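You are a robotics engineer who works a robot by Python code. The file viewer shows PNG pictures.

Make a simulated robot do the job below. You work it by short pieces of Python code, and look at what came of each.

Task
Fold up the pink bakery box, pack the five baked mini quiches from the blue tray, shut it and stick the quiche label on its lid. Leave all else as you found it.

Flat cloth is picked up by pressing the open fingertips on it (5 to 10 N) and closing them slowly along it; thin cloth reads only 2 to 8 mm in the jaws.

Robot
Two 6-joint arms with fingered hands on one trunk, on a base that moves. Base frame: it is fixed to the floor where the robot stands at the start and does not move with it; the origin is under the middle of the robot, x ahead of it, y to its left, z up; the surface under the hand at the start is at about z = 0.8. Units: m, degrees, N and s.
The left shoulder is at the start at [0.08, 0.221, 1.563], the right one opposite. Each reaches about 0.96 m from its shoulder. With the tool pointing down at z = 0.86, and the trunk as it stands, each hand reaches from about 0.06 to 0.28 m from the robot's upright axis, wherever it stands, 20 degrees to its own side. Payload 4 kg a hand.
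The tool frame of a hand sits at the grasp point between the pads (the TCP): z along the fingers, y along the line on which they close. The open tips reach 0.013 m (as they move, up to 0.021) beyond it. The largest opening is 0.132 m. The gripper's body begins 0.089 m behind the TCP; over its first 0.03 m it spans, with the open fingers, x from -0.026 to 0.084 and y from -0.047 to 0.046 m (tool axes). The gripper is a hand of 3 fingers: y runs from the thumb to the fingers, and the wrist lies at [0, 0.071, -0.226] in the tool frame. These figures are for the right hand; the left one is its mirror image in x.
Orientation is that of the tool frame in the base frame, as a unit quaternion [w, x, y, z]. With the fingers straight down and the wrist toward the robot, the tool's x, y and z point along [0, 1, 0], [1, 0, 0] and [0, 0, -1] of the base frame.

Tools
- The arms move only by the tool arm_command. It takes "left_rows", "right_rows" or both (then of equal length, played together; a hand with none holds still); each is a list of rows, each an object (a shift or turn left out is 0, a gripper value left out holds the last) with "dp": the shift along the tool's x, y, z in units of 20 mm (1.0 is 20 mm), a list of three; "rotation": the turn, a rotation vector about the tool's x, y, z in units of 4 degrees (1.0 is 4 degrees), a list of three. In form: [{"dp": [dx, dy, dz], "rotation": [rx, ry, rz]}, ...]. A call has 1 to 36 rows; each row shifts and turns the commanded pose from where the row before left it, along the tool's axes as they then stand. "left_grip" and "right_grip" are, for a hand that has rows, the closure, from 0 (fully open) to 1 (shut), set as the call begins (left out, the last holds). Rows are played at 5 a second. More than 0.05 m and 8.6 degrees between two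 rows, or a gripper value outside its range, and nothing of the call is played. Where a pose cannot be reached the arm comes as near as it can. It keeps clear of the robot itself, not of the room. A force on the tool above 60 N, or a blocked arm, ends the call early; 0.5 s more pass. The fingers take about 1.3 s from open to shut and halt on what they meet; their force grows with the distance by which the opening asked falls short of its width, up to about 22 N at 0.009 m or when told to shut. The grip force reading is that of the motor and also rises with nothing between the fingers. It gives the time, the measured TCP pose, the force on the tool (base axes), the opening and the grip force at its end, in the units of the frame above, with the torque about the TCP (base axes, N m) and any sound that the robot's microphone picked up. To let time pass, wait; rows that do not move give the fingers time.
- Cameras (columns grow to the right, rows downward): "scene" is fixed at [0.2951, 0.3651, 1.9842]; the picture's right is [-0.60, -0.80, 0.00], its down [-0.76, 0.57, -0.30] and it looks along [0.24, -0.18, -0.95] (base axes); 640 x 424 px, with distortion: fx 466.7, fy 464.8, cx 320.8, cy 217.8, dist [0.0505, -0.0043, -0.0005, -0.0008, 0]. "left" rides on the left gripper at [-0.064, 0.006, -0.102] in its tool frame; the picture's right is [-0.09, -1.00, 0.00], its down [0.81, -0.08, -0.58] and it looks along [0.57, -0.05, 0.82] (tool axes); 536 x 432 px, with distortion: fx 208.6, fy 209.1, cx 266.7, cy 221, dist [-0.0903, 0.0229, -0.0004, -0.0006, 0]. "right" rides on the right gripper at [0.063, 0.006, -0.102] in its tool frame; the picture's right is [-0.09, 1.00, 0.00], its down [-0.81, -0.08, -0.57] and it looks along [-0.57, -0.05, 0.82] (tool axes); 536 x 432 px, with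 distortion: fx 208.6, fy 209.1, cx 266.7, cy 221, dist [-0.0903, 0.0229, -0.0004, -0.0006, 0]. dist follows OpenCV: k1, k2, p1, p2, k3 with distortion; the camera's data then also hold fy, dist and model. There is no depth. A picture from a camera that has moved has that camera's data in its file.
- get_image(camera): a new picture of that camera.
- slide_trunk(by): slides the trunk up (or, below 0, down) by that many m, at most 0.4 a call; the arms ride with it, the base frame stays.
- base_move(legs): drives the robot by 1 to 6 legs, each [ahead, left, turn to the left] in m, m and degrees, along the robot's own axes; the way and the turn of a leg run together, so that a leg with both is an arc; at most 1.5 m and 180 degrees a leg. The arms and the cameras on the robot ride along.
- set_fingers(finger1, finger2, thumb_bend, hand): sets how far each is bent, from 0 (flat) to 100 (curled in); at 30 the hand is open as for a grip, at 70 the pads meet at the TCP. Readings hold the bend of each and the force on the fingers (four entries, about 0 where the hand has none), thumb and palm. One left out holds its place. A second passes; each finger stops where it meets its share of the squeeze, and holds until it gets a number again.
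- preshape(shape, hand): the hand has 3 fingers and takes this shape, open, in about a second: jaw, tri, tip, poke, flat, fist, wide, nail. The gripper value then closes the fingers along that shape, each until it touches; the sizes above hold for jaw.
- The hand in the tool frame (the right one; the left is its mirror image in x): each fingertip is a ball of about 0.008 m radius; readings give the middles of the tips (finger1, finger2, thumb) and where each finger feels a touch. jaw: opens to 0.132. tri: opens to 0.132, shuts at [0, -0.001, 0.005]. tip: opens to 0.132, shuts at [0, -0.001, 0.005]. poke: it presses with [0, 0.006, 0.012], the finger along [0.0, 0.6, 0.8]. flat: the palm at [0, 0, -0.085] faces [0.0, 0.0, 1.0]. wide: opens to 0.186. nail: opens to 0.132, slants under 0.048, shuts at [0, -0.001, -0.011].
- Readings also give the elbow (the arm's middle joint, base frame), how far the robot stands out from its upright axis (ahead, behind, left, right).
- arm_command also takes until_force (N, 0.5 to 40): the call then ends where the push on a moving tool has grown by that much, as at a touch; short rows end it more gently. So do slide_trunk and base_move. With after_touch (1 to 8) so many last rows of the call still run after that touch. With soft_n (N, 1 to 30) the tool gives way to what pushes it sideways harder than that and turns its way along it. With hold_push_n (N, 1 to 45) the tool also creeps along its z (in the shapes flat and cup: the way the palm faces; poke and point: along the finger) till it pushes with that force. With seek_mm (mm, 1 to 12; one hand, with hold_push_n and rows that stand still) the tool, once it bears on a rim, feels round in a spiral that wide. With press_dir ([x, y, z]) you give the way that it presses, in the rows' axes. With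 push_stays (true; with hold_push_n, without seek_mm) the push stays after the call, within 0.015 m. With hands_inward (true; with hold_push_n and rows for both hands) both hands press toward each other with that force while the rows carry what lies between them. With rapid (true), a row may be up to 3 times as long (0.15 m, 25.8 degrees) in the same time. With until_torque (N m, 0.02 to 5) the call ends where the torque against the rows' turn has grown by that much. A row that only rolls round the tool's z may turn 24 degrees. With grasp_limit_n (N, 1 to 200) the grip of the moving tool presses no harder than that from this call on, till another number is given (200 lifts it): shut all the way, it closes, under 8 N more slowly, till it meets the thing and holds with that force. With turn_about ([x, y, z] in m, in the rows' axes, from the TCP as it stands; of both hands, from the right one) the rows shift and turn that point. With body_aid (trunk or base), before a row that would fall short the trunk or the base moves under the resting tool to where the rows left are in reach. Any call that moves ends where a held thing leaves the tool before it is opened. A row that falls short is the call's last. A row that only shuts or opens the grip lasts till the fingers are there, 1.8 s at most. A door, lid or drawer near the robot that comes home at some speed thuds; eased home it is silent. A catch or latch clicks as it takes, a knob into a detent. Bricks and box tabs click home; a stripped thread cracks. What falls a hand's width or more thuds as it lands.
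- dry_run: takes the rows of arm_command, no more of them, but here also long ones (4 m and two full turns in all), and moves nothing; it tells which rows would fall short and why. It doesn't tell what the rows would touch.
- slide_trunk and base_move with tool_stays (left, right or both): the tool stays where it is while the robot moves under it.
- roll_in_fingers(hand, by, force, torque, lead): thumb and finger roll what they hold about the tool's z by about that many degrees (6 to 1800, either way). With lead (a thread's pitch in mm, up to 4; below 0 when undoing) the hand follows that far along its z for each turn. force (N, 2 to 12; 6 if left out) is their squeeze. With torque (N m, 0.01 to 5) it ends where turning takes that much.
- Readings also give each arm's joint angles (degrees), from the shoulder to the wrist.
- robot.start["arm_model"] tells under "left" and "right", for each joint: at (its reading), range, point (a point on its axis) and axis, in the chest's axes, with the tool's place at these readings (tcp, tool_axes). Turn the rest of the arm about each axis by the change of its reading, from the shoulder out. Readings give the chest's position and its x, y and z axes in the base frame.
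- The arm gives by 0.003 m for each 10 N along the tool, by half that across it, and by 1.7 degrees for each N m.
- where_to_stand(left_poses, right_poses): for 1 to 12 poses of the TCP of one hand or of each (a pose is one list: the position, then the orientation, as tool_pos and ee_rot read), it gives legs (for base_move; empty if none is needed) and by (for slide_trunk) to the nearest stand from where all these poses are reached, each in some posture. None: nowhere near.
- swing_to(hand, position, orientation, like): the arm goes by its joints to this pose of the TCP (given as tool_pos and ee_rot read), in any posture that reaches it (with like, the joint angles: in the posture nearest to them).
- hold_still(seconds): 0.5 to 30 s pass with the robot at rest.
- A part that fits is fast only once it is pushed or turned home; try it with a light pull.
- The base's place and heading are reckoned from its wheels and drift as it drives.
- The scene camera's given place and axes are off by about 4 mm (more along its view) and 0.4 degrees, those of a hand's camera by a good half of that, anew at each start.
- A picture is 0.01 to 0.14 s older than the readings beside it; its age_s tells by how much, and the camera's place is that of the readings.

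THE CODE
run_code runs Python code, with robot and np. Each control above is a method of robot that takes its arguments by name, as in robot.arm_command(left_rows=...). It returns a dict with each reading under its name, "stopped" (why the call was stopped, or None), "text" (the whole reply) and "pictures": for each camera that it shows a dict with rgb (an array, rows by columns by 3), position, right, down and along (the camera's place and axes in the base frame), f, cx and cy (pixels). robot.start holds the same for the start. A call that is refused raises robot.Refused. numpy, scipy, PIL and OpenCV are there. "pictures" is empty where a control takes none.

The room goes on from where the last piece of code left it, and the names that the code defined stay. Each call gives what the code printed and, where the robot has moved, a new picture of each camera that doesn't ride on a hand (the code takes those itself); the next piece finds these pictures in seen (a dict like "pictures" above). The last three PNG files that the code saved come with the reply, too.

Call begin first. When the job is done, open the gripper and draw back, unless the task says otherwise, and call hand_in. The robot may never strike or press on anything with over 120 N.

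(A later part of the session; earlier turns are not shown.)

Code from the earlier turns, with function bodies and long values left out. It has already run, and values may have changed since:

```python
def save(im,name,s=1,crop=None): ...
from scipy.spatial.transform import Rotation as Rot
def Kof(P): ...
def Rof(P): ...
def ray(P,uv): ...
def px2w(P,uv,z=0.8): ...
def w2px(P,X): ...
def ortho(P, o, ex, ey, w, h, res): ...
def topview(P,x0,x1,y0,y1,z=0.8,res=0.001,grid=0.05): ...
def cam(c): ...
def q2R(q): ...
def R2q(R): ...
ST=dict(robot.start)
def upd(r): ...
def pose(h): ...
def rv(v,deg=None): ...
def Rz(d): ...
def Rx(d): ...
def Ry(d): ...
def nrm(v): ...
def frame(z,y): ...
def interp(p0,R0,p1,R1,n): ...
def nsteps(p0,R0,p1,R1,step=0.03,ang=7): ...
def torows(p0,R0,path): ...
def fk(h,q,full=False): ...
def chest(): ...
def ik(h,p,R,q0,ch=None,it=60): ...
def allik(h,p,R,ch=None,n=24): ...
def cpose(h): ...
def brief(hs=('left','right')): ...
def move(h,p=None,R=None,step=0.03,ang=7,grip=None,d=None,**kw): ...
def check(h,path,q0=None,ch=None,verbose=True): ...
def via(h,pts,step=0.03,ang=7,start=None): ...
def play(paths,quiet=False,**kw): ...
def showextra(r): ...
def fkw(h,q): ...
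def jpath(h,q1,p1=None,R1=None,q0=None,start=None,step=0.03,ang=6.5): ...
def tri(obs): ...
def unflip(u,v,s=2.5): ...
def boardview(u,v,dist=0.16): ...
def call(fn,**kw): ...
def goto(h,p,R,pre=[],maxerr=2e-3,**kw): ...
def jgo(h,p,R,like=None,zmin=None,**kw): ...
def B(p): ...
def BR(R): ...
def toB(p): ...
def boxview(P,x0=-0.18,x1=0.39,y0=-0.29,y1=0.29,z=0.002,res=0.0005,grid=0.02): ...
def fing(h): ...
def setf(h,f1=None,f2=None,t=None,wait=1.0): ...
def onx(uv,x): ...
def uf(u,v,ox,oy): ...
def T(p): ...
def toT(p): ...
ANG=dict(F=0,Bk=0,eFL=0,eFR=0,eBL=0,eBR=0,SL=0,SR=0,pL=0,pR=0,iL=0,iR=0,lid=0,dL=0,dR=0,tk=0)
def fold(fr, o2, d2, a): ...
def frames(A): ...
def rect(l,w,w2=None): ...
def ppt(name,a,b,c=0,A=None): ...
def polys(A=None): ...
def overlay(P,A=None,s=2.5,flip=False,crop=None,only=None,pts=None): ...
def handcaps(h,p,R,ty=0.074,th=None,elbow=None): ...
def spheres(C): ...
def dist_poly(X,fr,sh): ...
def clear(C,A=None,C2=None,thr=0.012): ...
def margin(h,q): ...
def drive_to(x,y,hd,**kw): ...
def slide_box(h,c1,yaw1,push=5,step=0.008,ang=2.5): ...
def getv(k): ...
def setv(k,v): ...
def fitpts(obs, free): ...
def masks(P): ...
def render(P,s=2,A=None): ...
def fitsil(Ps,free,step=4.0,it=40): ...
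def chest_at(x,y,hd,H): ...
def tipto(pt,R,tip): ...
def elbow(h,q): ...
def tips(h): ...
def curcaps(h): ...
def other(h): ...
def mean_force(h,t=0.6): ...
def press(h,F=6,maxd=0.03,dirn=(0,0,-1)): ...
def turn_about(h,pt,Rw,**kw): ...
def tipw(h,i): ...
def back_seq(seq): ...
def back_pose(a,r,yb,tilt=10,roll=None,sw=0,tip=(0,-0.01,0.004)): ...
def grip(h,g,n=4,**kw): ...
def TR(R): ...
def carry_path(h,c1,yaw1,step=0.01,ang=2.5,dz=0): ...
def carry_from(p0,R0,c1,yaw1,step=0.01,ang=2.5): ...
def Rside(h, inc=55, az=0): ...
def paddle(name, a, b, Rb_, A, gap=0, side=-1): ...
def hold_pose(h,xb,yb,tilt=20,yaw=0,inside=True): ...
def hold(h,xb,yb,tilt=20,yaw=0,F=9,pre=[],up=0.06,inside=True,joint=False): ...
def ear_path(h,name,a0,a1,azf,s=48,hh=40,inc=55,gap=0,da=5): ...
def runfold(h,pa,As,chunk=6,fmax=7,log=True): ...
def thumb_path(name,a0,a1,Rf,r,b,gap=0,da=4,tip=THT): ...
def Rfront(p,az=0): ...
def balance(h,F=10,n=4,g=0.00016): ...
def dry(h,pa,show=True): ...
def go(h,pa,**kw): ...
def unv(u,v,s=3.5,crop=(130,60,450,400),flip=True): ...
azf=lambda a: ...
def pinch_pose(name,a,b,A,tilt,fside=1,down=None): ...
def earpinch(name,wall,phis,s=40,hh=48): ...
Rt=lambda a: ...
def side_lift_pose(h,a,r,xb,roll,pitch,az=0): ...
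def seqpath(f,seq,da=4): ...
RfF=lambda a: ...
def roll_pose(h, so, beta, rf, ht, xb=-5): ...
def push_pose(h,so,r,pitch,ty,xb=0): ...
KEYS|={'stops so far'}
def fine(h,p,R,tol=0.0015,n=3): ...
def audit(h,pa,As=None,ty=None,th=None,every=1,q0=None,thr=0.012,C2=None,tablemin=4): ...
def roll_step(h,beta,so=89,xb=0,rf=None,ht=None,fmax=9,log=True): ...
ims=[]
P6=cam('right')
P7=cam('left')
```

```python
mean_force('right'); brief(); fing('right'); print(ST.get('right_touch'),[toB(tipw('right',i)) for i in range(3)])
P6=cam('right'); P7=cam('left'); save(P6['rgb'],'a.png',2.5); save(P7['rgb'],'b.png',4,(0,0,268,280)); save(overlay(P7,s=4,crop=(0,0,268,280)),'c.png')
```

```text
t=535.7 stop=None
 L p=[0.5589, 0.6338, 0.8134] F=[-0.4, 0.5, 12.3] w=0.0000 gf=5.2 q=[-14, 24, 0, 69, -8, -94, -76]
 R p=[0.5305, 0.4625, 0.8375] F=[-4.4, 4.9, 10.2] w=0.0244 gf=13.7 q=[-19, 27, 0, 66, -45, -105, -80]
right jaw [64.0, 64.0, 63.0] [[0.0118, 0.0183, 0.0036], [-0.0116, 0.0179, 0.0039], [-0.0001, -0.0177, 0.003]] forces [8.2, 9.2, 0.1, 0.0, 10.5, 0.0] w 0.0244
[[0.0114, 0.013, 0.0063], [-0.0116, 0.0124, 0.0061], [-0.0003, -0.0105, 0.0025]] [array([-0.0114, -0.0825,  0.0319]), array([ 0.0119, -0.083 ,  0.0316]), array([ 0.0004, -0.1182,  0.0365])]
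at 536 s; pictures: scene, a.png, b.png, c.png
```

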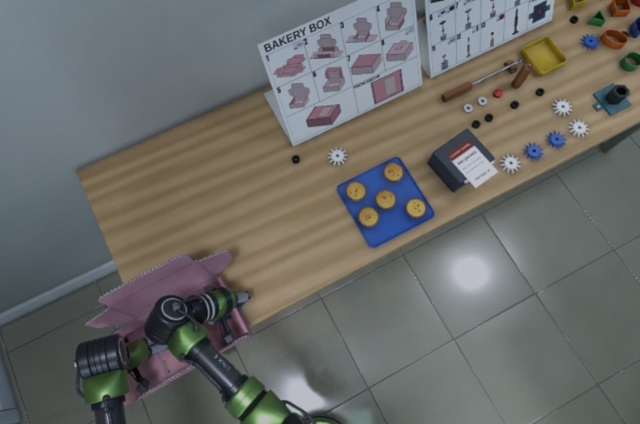

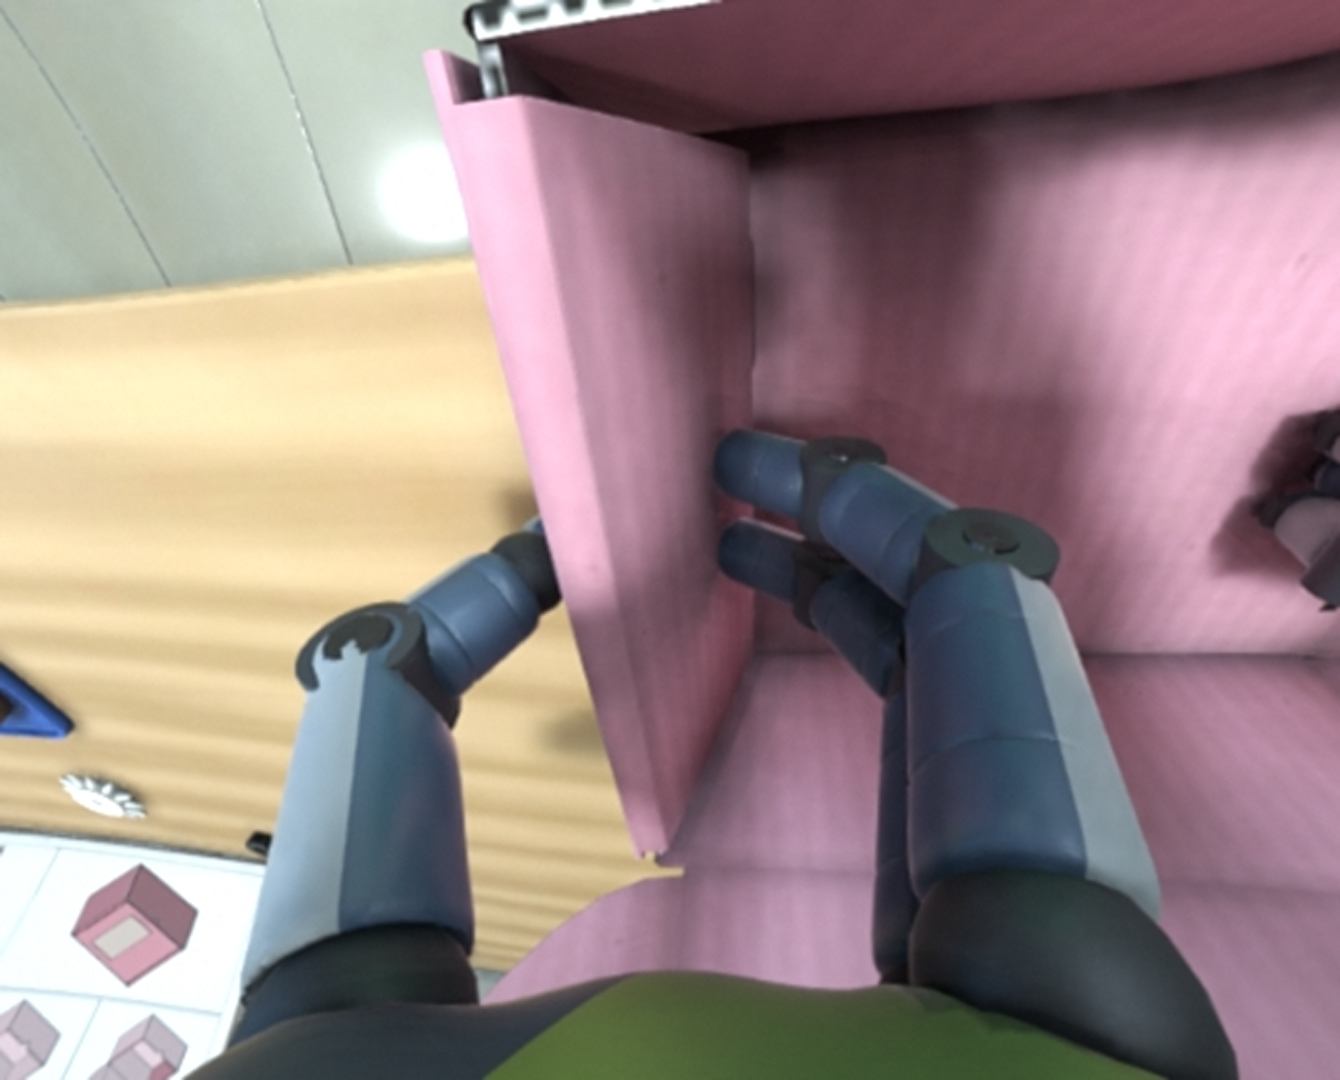

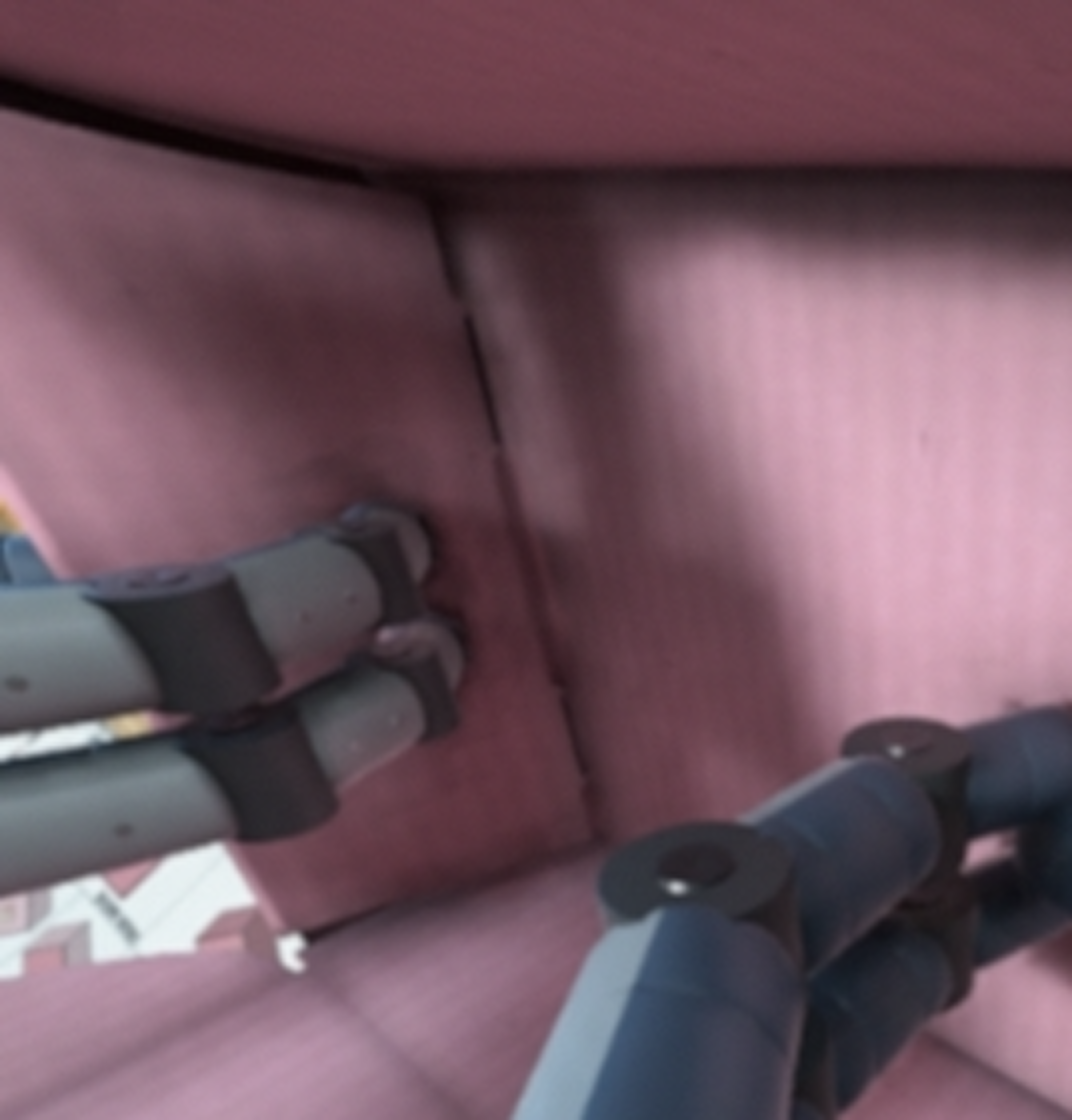

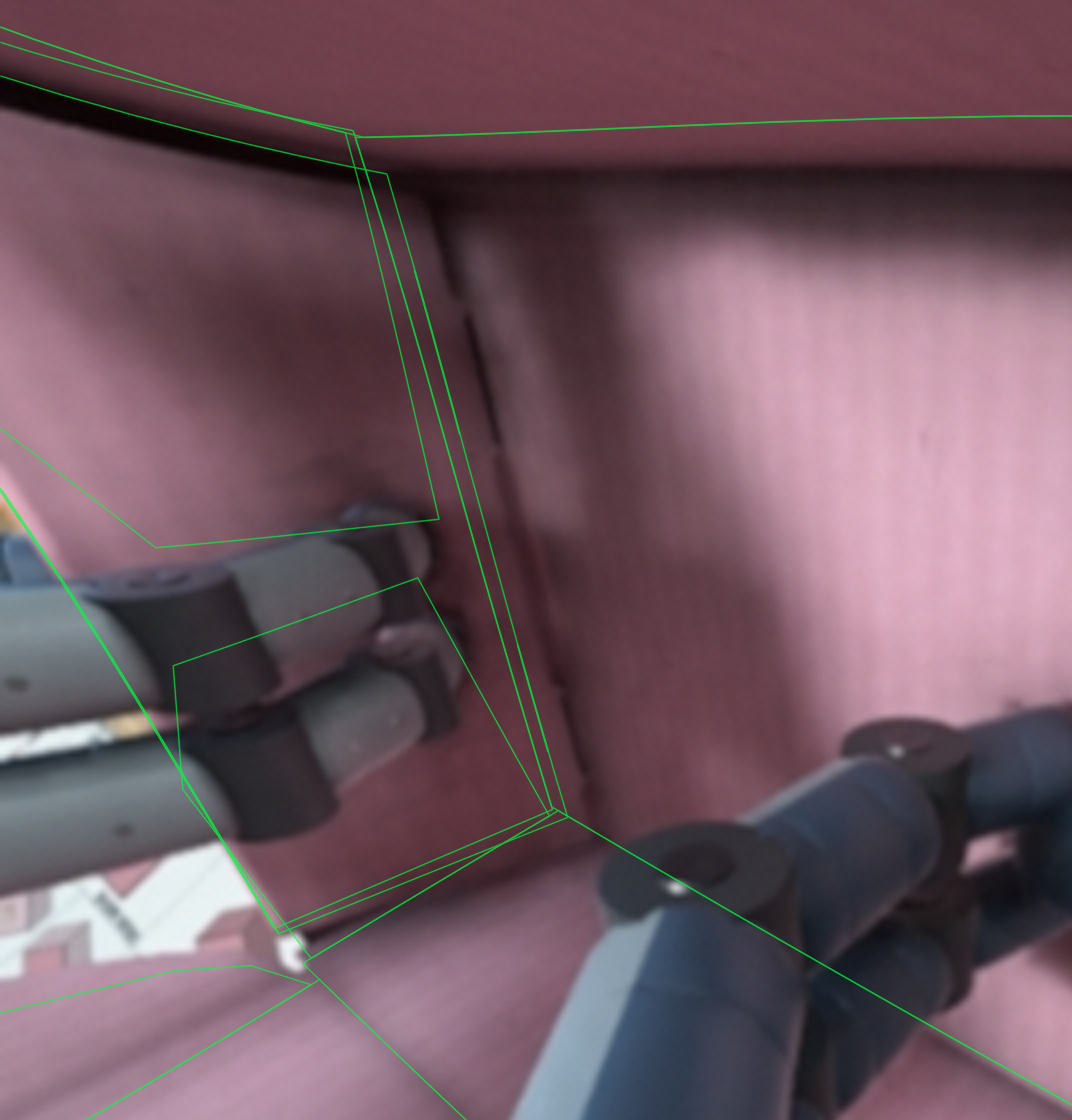

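```python
def two_pt(h,pf,pt,xb=0,n=2,g=None,log=True,**kw):
    s=1 if h=='left' else -1
    pf=np.array([xb,s*pf[0],pf[1]])/1000; pt=np.array([xb,s*pt[0],pt[1]])/1000; d=pf-pt; L=np.linalg.norm(d); y=d/L
    x=np.array([-1.,0,0]) if h=='right' else np.array([1.,0,0]); R=np.c_[x,y,np.cross(x,y)]
    g=1-(L-0.016)/0.132 if g is None else g; P_=(B((pf+pt)/2-R@[0,0,0.0045]),BR(R))
    c=clear(handcaps(h,*P_,L/2,L/2),None,curcaps(other(h)))
    if ('other' in c and c['other'][2]<4) or ('table' in c and c['table'][1]<4): raise RuntimeError(str(c))
    p0,R0=pose(h); pa=interp(p0,R0,*P_,max(n,nsteps(p0,R0,*P_,0.005,4)))
    r=play({h:pa},quiet=True,**{h+'_grip':float(min(1,g))},**kw); ff=ST[h+'_finger forces']
    print('g %.2f w %.4f'%(g,ST[h+'_width']),'F',ST[h+'_wrist_force'],'ff',ff,'tips',np.round(toB(tipw(h,0))[1:]*1000),np.round(toB(tipw(h,2))[1:]*1000),'hold',ST[other(h)+'_wrist_force'])
    return r
two_pt('right',(70,37),(119,36),n=3)
two_pt('right',(64,27),(119,22),n=4,grasp_limit_n=200)
two_pt('right',(72,21),(119,18),n=3)
for yf in (77,81,85,89,93):
    r=two_pt('right',(yf,21.5),(119,18.5),n=3)
    if r['stopped'] or np.linalg.norm(ST['right_wrist_force'])>14: break
P6=cam('right'); P7=cam('left'); save(P6['rgb'],'a.png',2.5); save(P7['rgb'],'b.png',4,(0,0,268,280))
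```

```text
g 0.75 w 0.0329 F [0.7, 0.0, 0.6] ff [0.6, 0.4, 0.0, 0.1, 0.9, 0.0] tips [-71.  34.] [-118.   35.] hold [-3.3, 1.3, 12.3]
g 0.70 w 0.0397 F [-0.1, 1.5, 0.5] ff [0.8, 0.1, 0.0, 0.1, 0.1, 0.0] tips [-64.  27.] [-121.   23.] hold [-2.3, 2.0, 12.6]
g 0.76 w 0.0297 F [0.2, 0.1, 2.3] ff [1.1, 0.9, 0.0, 0.0, 1.6, 0.0] tips [-75.  23.] [-117.   22.] hold [-1.8, 2.3, 12.7]
g 0.80 w 0.0275 F [3.2, 0.7, 0.9] ff [2.9, 2.1, 0.1, 0.0, 3.7, 0.0] tips [-76.  19.] [-118.   18.] hold [-2.5, 0.8, 12.5]
g 0.83 w 0.0258 F [0.7, 3.2, -0.5] ff [4.9, 4.3, 0.1, 0.0, 6.4, 0.0] tips [-79.  21.] [-119.   20.] hold [-1.6, 1.2, 12.3]
g 0.86 w 0.0233 F [1.8, 2.6, 0.4] ff [6.8, 5.5, 0.1, 0.0, 9.2, 0.0] tips [-81.  20.] [-117.   19.] hold [-3.3, 0.7, 14.3]
g 0.89 w 0.0213 F [1.5, 4.8, 0.0] ff [8.0, 7.7, 0.0, 0.0, 11.5, 0.0] tips [-88.  21.] [-118.   20.] hold [-2.7, 0.0, 13.2]
g 0.92 w 0.0191 F [0.5, 3.6, 0.3] ff [8.3, 8.0, 0.1, 0.0, 12.4, 0.0] tips [-91.  23.] [-118.   23.] hold [-2.1, -0.5, 14.0]
at 546 s; pictures: scene, a.png, b.png
```

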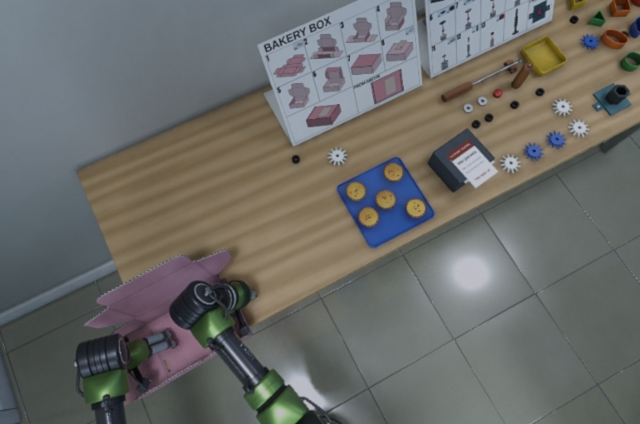

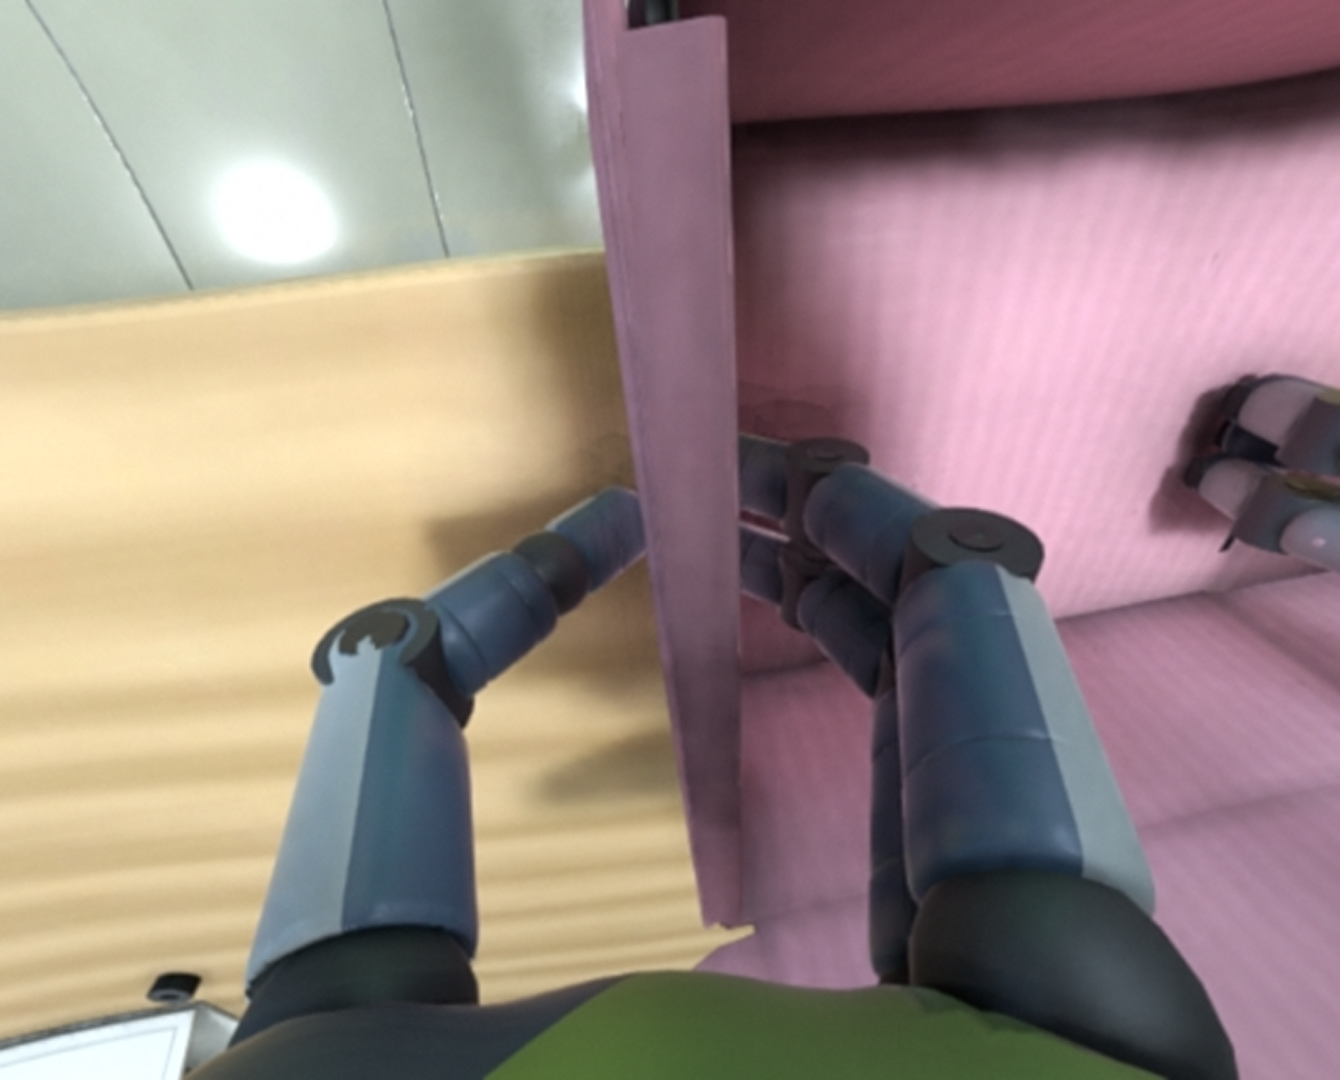

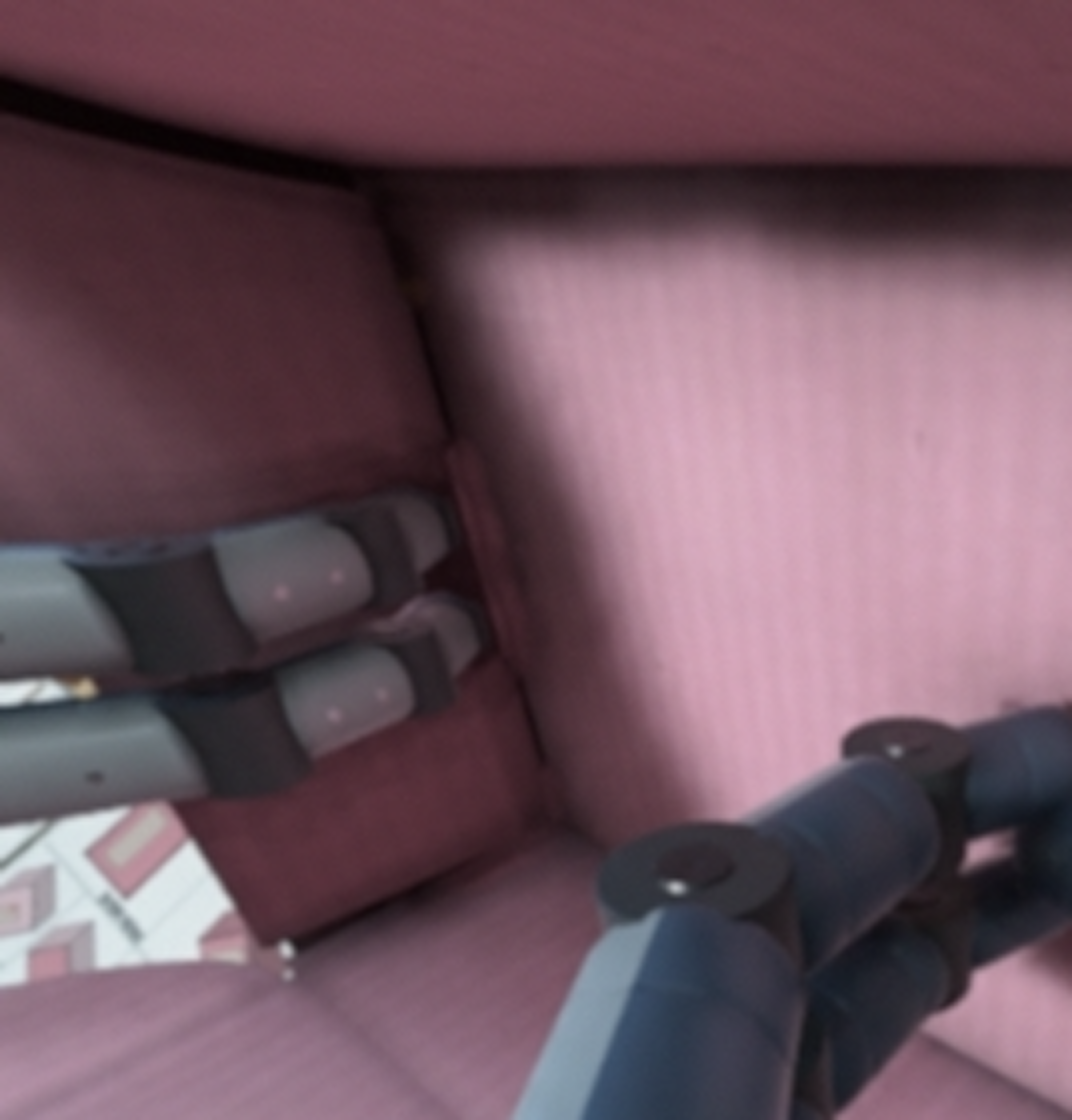

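```python
mean_force('right'); fing('right'); brief(['right'])
r=two_pt('right',(94,21),(119,19),n=5,g=1.0); print([k for k in r if k not in KEYS])
mean_force('right'); fing('right'); brief(['right'])
P6=cam('right'); P7=cam('left'); save(P6['rgb'],'a.png',2.5); save((255*(P7['rgb']/255.)**0.6).astype(np.uint8),'b.png',5,(0,0,200,260))
```

```text
right jaw [68.0, 68.0, 66.0] [[0.0121, 0.0125, 0.003], [-0.0119, 0.0113, 0.0024], [0.0001, -0.0115, 0.0009]] forces [6.8, 6.5, 0.0, 0.0, 10.8, 0.0] w 0.0173
t=547.0 stop=None
 R p=[0.529, 0.4563, 0.826] F=[0.2, 2.0, -0.7] w=0.0173 gf=19.8 q=[-13, 24, 0, 72, -34, -101, -83]
g 1.00 w 0.0132 F [-0.9, 1.7, -0.3] ff [8.4, 7.1, 0.1, 0.0, 13.8, 0.1] tips [-99.  24.] [-118.   24.] hold [-0.6, -0.1, 13.4]
["right joints allow a turn about the tool's z of"]
right jaw [69.0, 69.0, 67.0] [[0.0127, 0.0099, 0.0032], [-0.0114, 0.0109, 0.0029], [0.0002, -0.0096, 0.0017]] forces [8.2, 7.1, 0.0, 0.1, 14.0, 0.0] w 0.0132
t=549.0 stop=None
 R p=[0.531, 0.4538, 0.8263] F=[0.2, 1.3, -0.2] w=0.0132 gf=22.0 q=[-14, 24, 0, 71, -35, -102, -82]
at 549 s; pictures: scene, a.png, b.png
```

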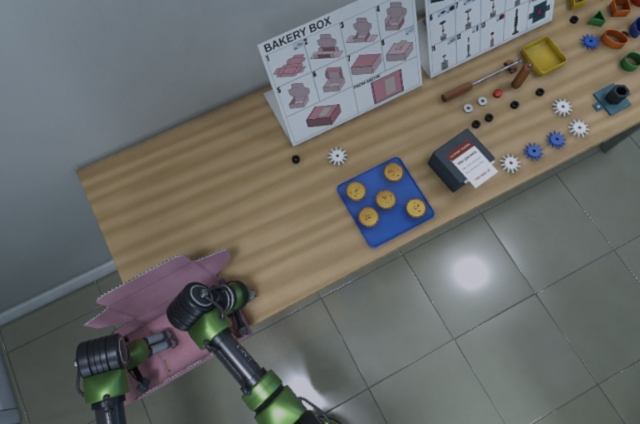

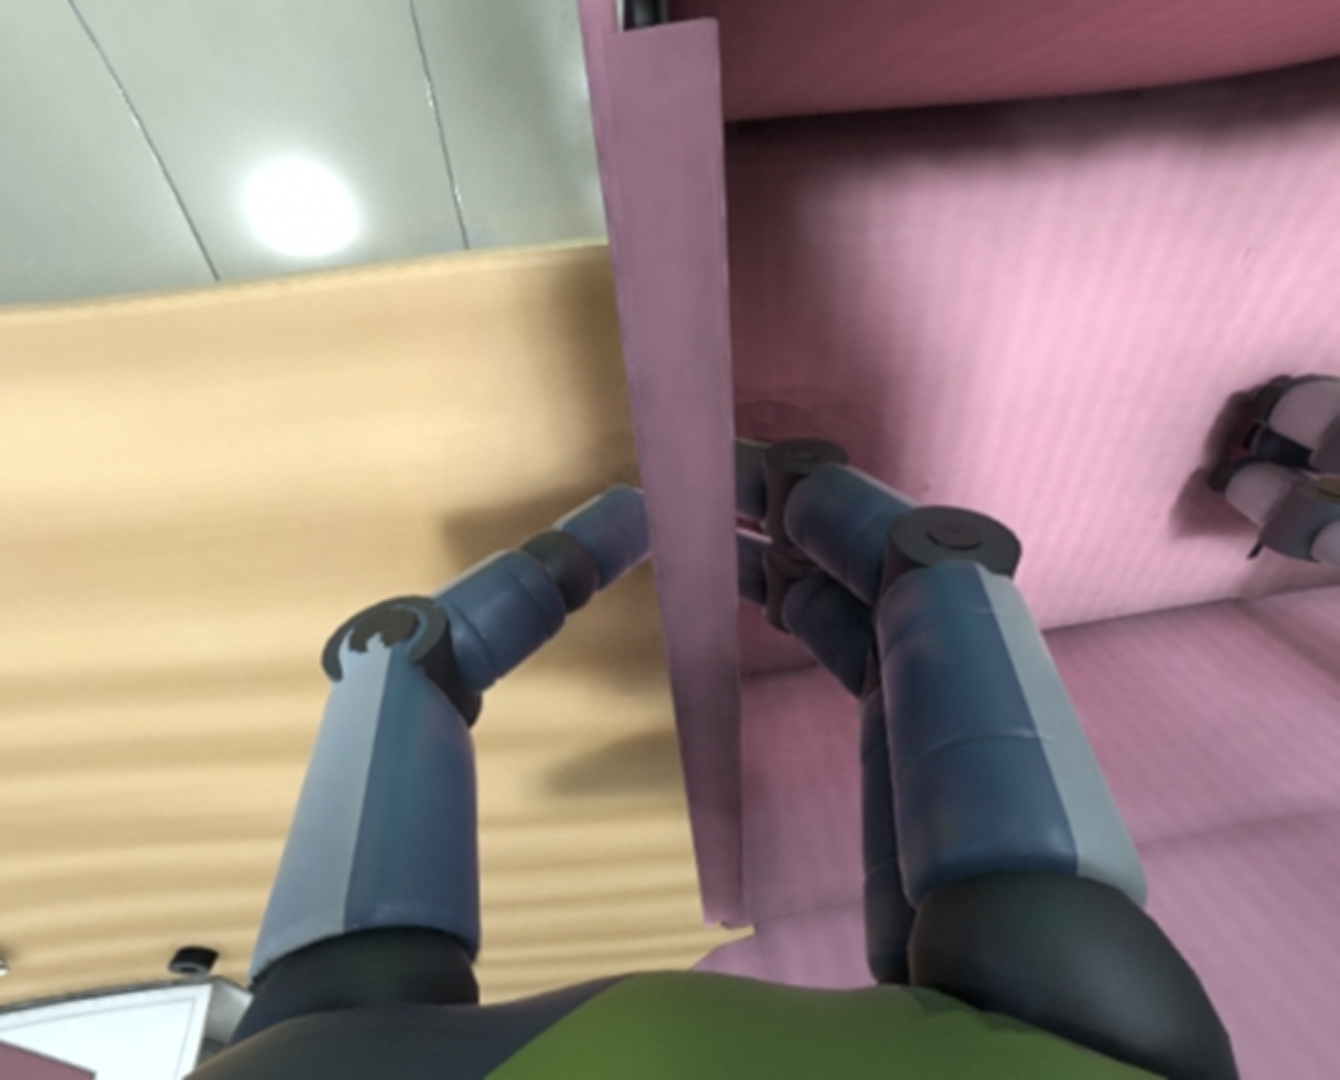

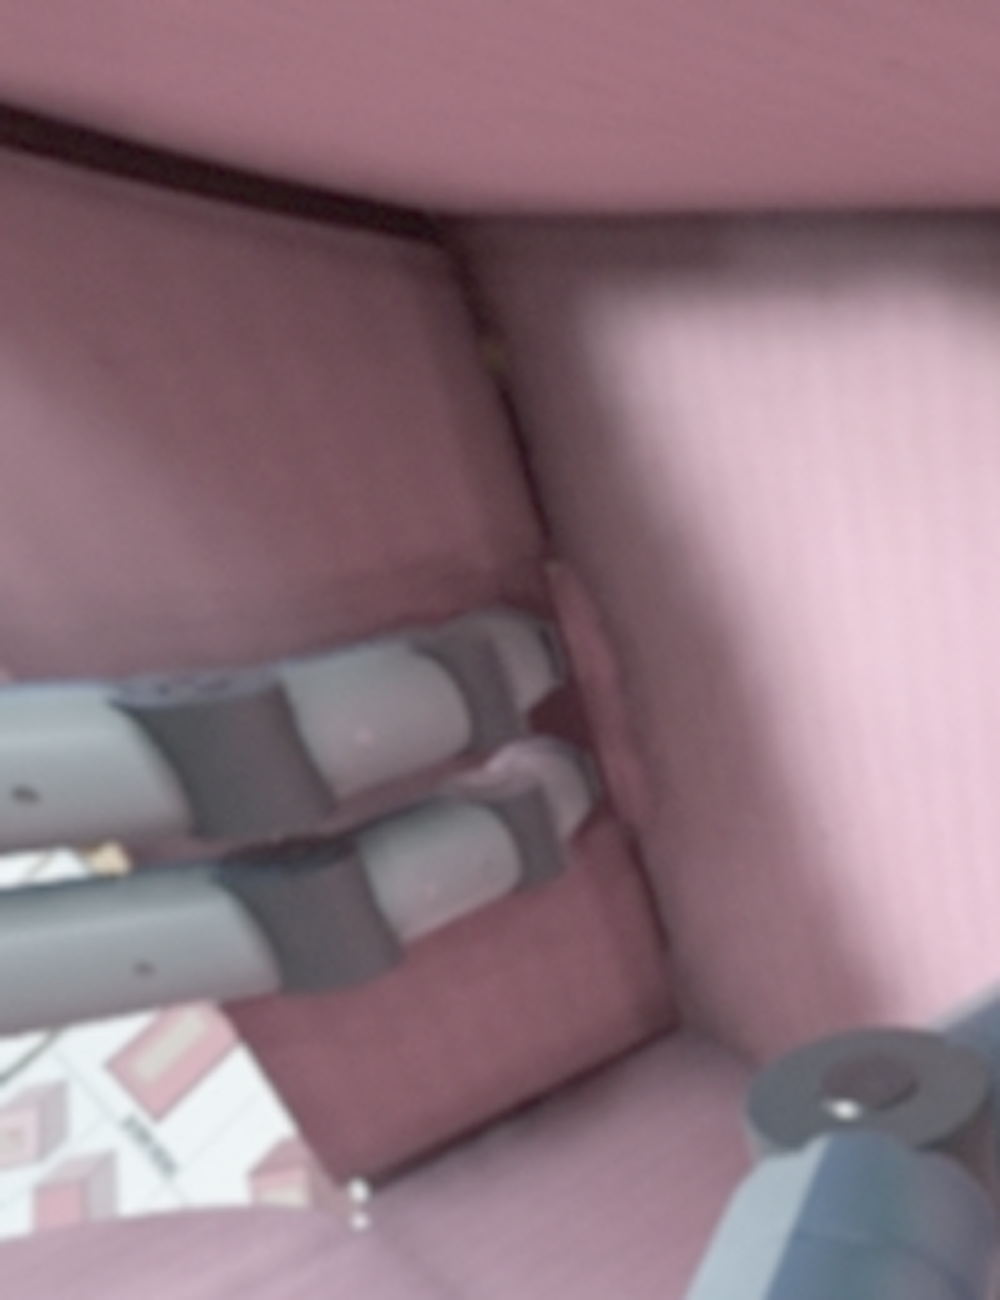

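```python
def showextra(r):
    extra=[l for l in r['text'].split('\n') if not (l.split(':')[0] in KEYS or 'joints allow' in l)]
    if extra: print('  !!',' | '.join(extra))
    return extra
print(sorted(KEYS))
r=move('right',d=[0,0,-0.003],step=0.001); fing('right')
for g in (0.93,0.9,0.87,0.83,0.75):
    r=grip('right',g,n=4)
P6=cam('right'); P7=cam('left'); save(P6['rgb'],'a.png',2.5); save((255*(P7['rgb']/255.)**0.6).astype(np.uint8),'b.png',5,(0,0,200,260))
```

```text
['arm_model', 'chest axes', 'chest position', 'clock', 'left_bend', 'left_ee_rot', 'left_elbow', 'left_finger forces', 'left_fingertips', 'left_grip_force', 'left_joint angles', 'left_mean force', 'left_shape', 'left_tool_pos', 'left_torque', 'left_touch', 'left_width', 'left_wrist_force', 'pictures', 'right_bend', 'right_ee_rot', 'right_elbow', 'right_finger forces', 'right_fingertips', 'right_grip_force', 'right_joint angles', 'right_mean force', 'right_shape', 'right_tool_pos', 'right_torque', 'right_touch', 'right_width', 'right_wrist_force', 'robot x, y, heading', 'stands out', 'stopped', 'stops so far', 'text', 'trunk travel left (down, up)']
t=550.1 stop=None
 R p=[0.5311, 0.4547, 0.8222] F=[1.1, 5.1, -0.5] w=0.0129 gf=21.5 q=[-14, 24, 0, 71, -35, -101, -82]
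right jaw [69.0, 69.0, 67.0] [[0.0115, 0.0107, 0.0033], [-0.0114, 0.0109, 0.0029], [0.0002, -0.0096, 0.0017]] forces [9.6, 7.9, 0.0, 0.1, 13.7, 0.0] w 0.0129
t=551.6 stop=None
 R p=[0.5311, 0.4529, 0.8227] F=[0.7, 3.5, 0.0] w=0.0128 gf=7.2 q=[-14, 24, 0, 71, -35, -101, -82]
right jaw [68.0, 68.0, 67.0] [[0.0118, 0.0123, 0.0039], [-0.0121, 0.012, 0.0039], [0.0001, -0.0116, 0.0026]] forces [1.9, 1.5, 0.1, 0.0, 0.5, 0.1] w 0.0128
  !! heard: click, click, click, click
t=553.3 stop=None
 R p=[0.5289, 0.4545, 0.8228] F=[-0.5, -0.1, 0.8] w=0.0124 gf=0.1 q=[-14, 24, 0, 71, -35, -101, -82]
right jaw [66.0, 66.0, 66.0] [[0.0122, 0.0154, 0.0059], [-0.012, 0.0148, 0.0044], [0.0001, -0.0149, 0.0036]] forces [0.1, 0.2, 0.1, 0.0, 0.0, 0.0] w 0.0124
t=554.5 stop=None
 R p=[0.5287, 0.4547, 0.8229] F=[-0.4, 0.0, -1.1] w=0.0160 gf=0.1 q=[-14, 24, 0, 71, -35, -101, -82]
right jaw [65.0, 65.0, 65.0] [[0.0128, 0.0162, 0.0059], [-0.0119, 0.0173, 0.0054], [0.0003, -0.0165, 0.0039]] forces [0.0, 0.0, 0.1, 0.0, 0.0, 0.1] w 0.016
t=555.7 stop=None
 R p=[0.5288, 0.4547, 0.8229] F=[0.4, 0.1, -1.0] w=0.0209 gf=0.1 q=[-14, 24, 0, 71, -35, -101, -82]
right jaw [63.0, 63.0, 64.0] [[0.0119, 0.0196, 0.0056], [-0.012, 0.0194, 0.0055], [0.0005, -0.0198, 0.0049]] forces [0.0, 0.1, 0.1, 0.1, 0.0, 0.0] w 0.0209
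t=557.1 stop=None
 R p=[0.5287, 0.4547, 0.8229] F=[0.2, 0.7, 0.7] w=0.0313 gf=0.2 q=[-14, 24, 0, 71, -35, -101, -82]
right jaw [60.0, 60.0, 60.0] [[0.0114, 0.0242, 0.0059], [-0.0121, 0.0249, 0.0044], [0.0, -0.0257, 0.0038]] forces [0.0, 0.0, 0.0, 0.0, 0.0, 0.1] w 0.0313
at 557 s; pictures: scene, a.png, b.png
```

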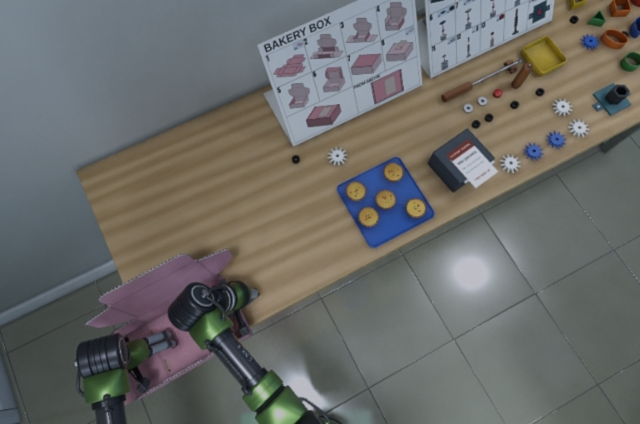

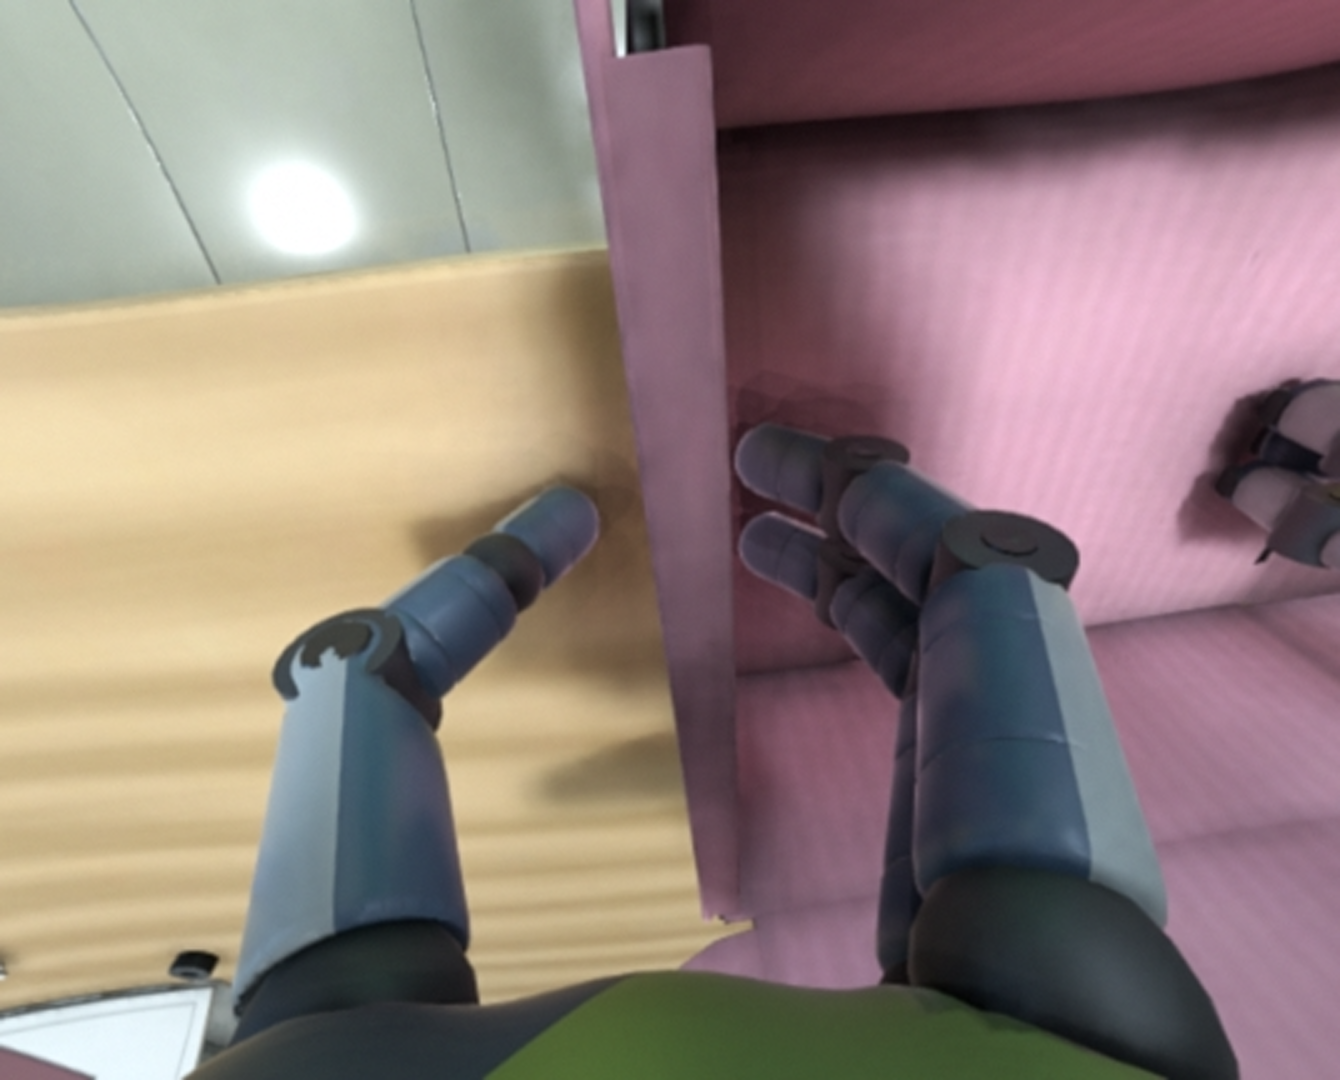

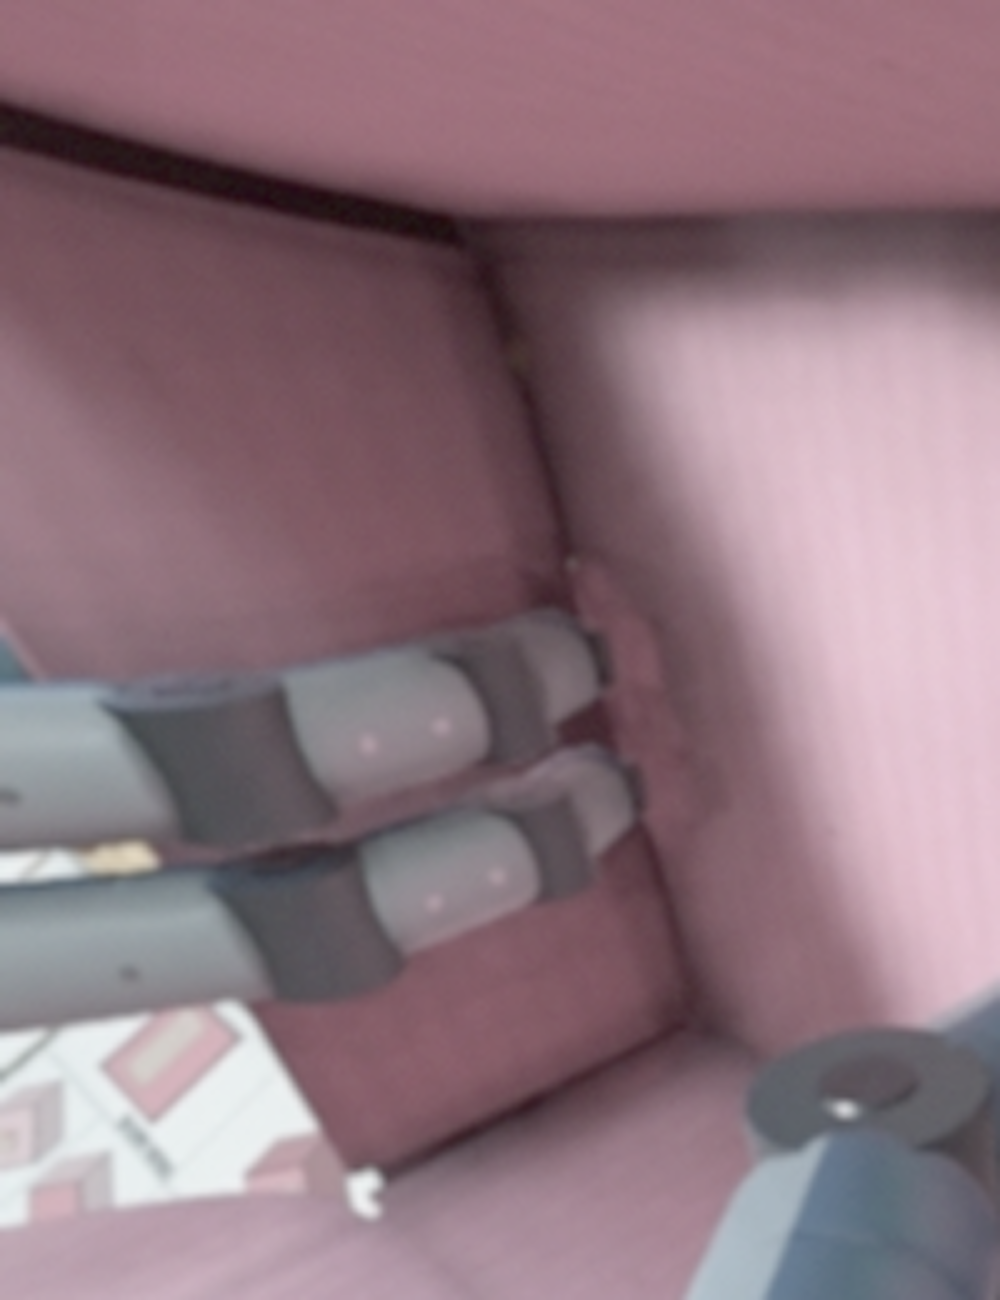

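```python
ANG.update(SR=90,pR=90,iR=90,eFR=90,eBR=90,F=87,Bk=86)
move('left',d=[0,0,0.02],quiet=True)
pa=via('left',[(B([-0.02,0.2,0.09]),BR(Rside('left',40,10)))]); audit('left',pa); go('left',pa)
grip('right',0.6)
pa=via('right',[(B([0,-0.106,0.11]),BR(Rside('right',20,0))),(B([-0.07,-0.10,0.16]),BR(Ry(-15)@Rside('right',20,10)))]); audit('right',pa,thr=0.005); go('right',pa); grip('right',0)
P4=cam('right'); save(overlay(P4,s=3.5,flip=True,crop=(100,40,450,400)),'a.png')
```

```text
check left err 0.0000 margin 7.2 [   4.   16.    0.   92.    0. -108.  -83.]
t=561.1 stop=None
 L p=[0.5529, 0.7603, 0.8892] F=[-0.4, 0.0, -0.3] w=0.0000 gf=21.9 q=[4, 16, 0, 92, 0, -108, -82]
t=562.7 stop=None
 R p=[0.5307, 0.4536, 0.8221] F=[0.0, 0.0, -0.6] w=0.0514 gf=0.0 q=[-14, 24, 0, 71, -35, -101, -82]
right jaw [54.0, 54.0, 54.0] [[0.0122, 0.0338, 0.0065], [-0.0128, 0.0334, 0.0047], [-0.0004, -0.035, 0.0037]] forces [0.0, 0.1, 0.0, 0.1, 0.1, 0.0] w 0.0514
check right err 0.0000 margin 0.0 [ -11.    8.    0.  117.  -24. -115.  -80.]
t=565.0 stop=None
 R p=[0.4618, 0.4705, 0.9607] F=[0.0, -0.1, -0.5] w=0.0515 gf=0.1 q=[-10, 8, 0, 118, -24, -115, -80]
t=566.9 stop=None
 R p=[0.4618, 0.4706, 0.9607] F=[-0.2, -0.7, 0.2] w=0.1316 gf=0.1 q=[-10, 8, 0, 118, -24, -115, -80]
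right jaw [30.0, 30.0, 29.0] [[0.0121, 0.0744, 0.0053], [-0.0119, 0.0745, 0.0057], [-0.0003, -0.0744, 0.0043]] forces [0.1, 0.1, 0.0, 0.0, 0.1, 0.0] w 0.1316
at 567 s; pictures: scene, a.png
```

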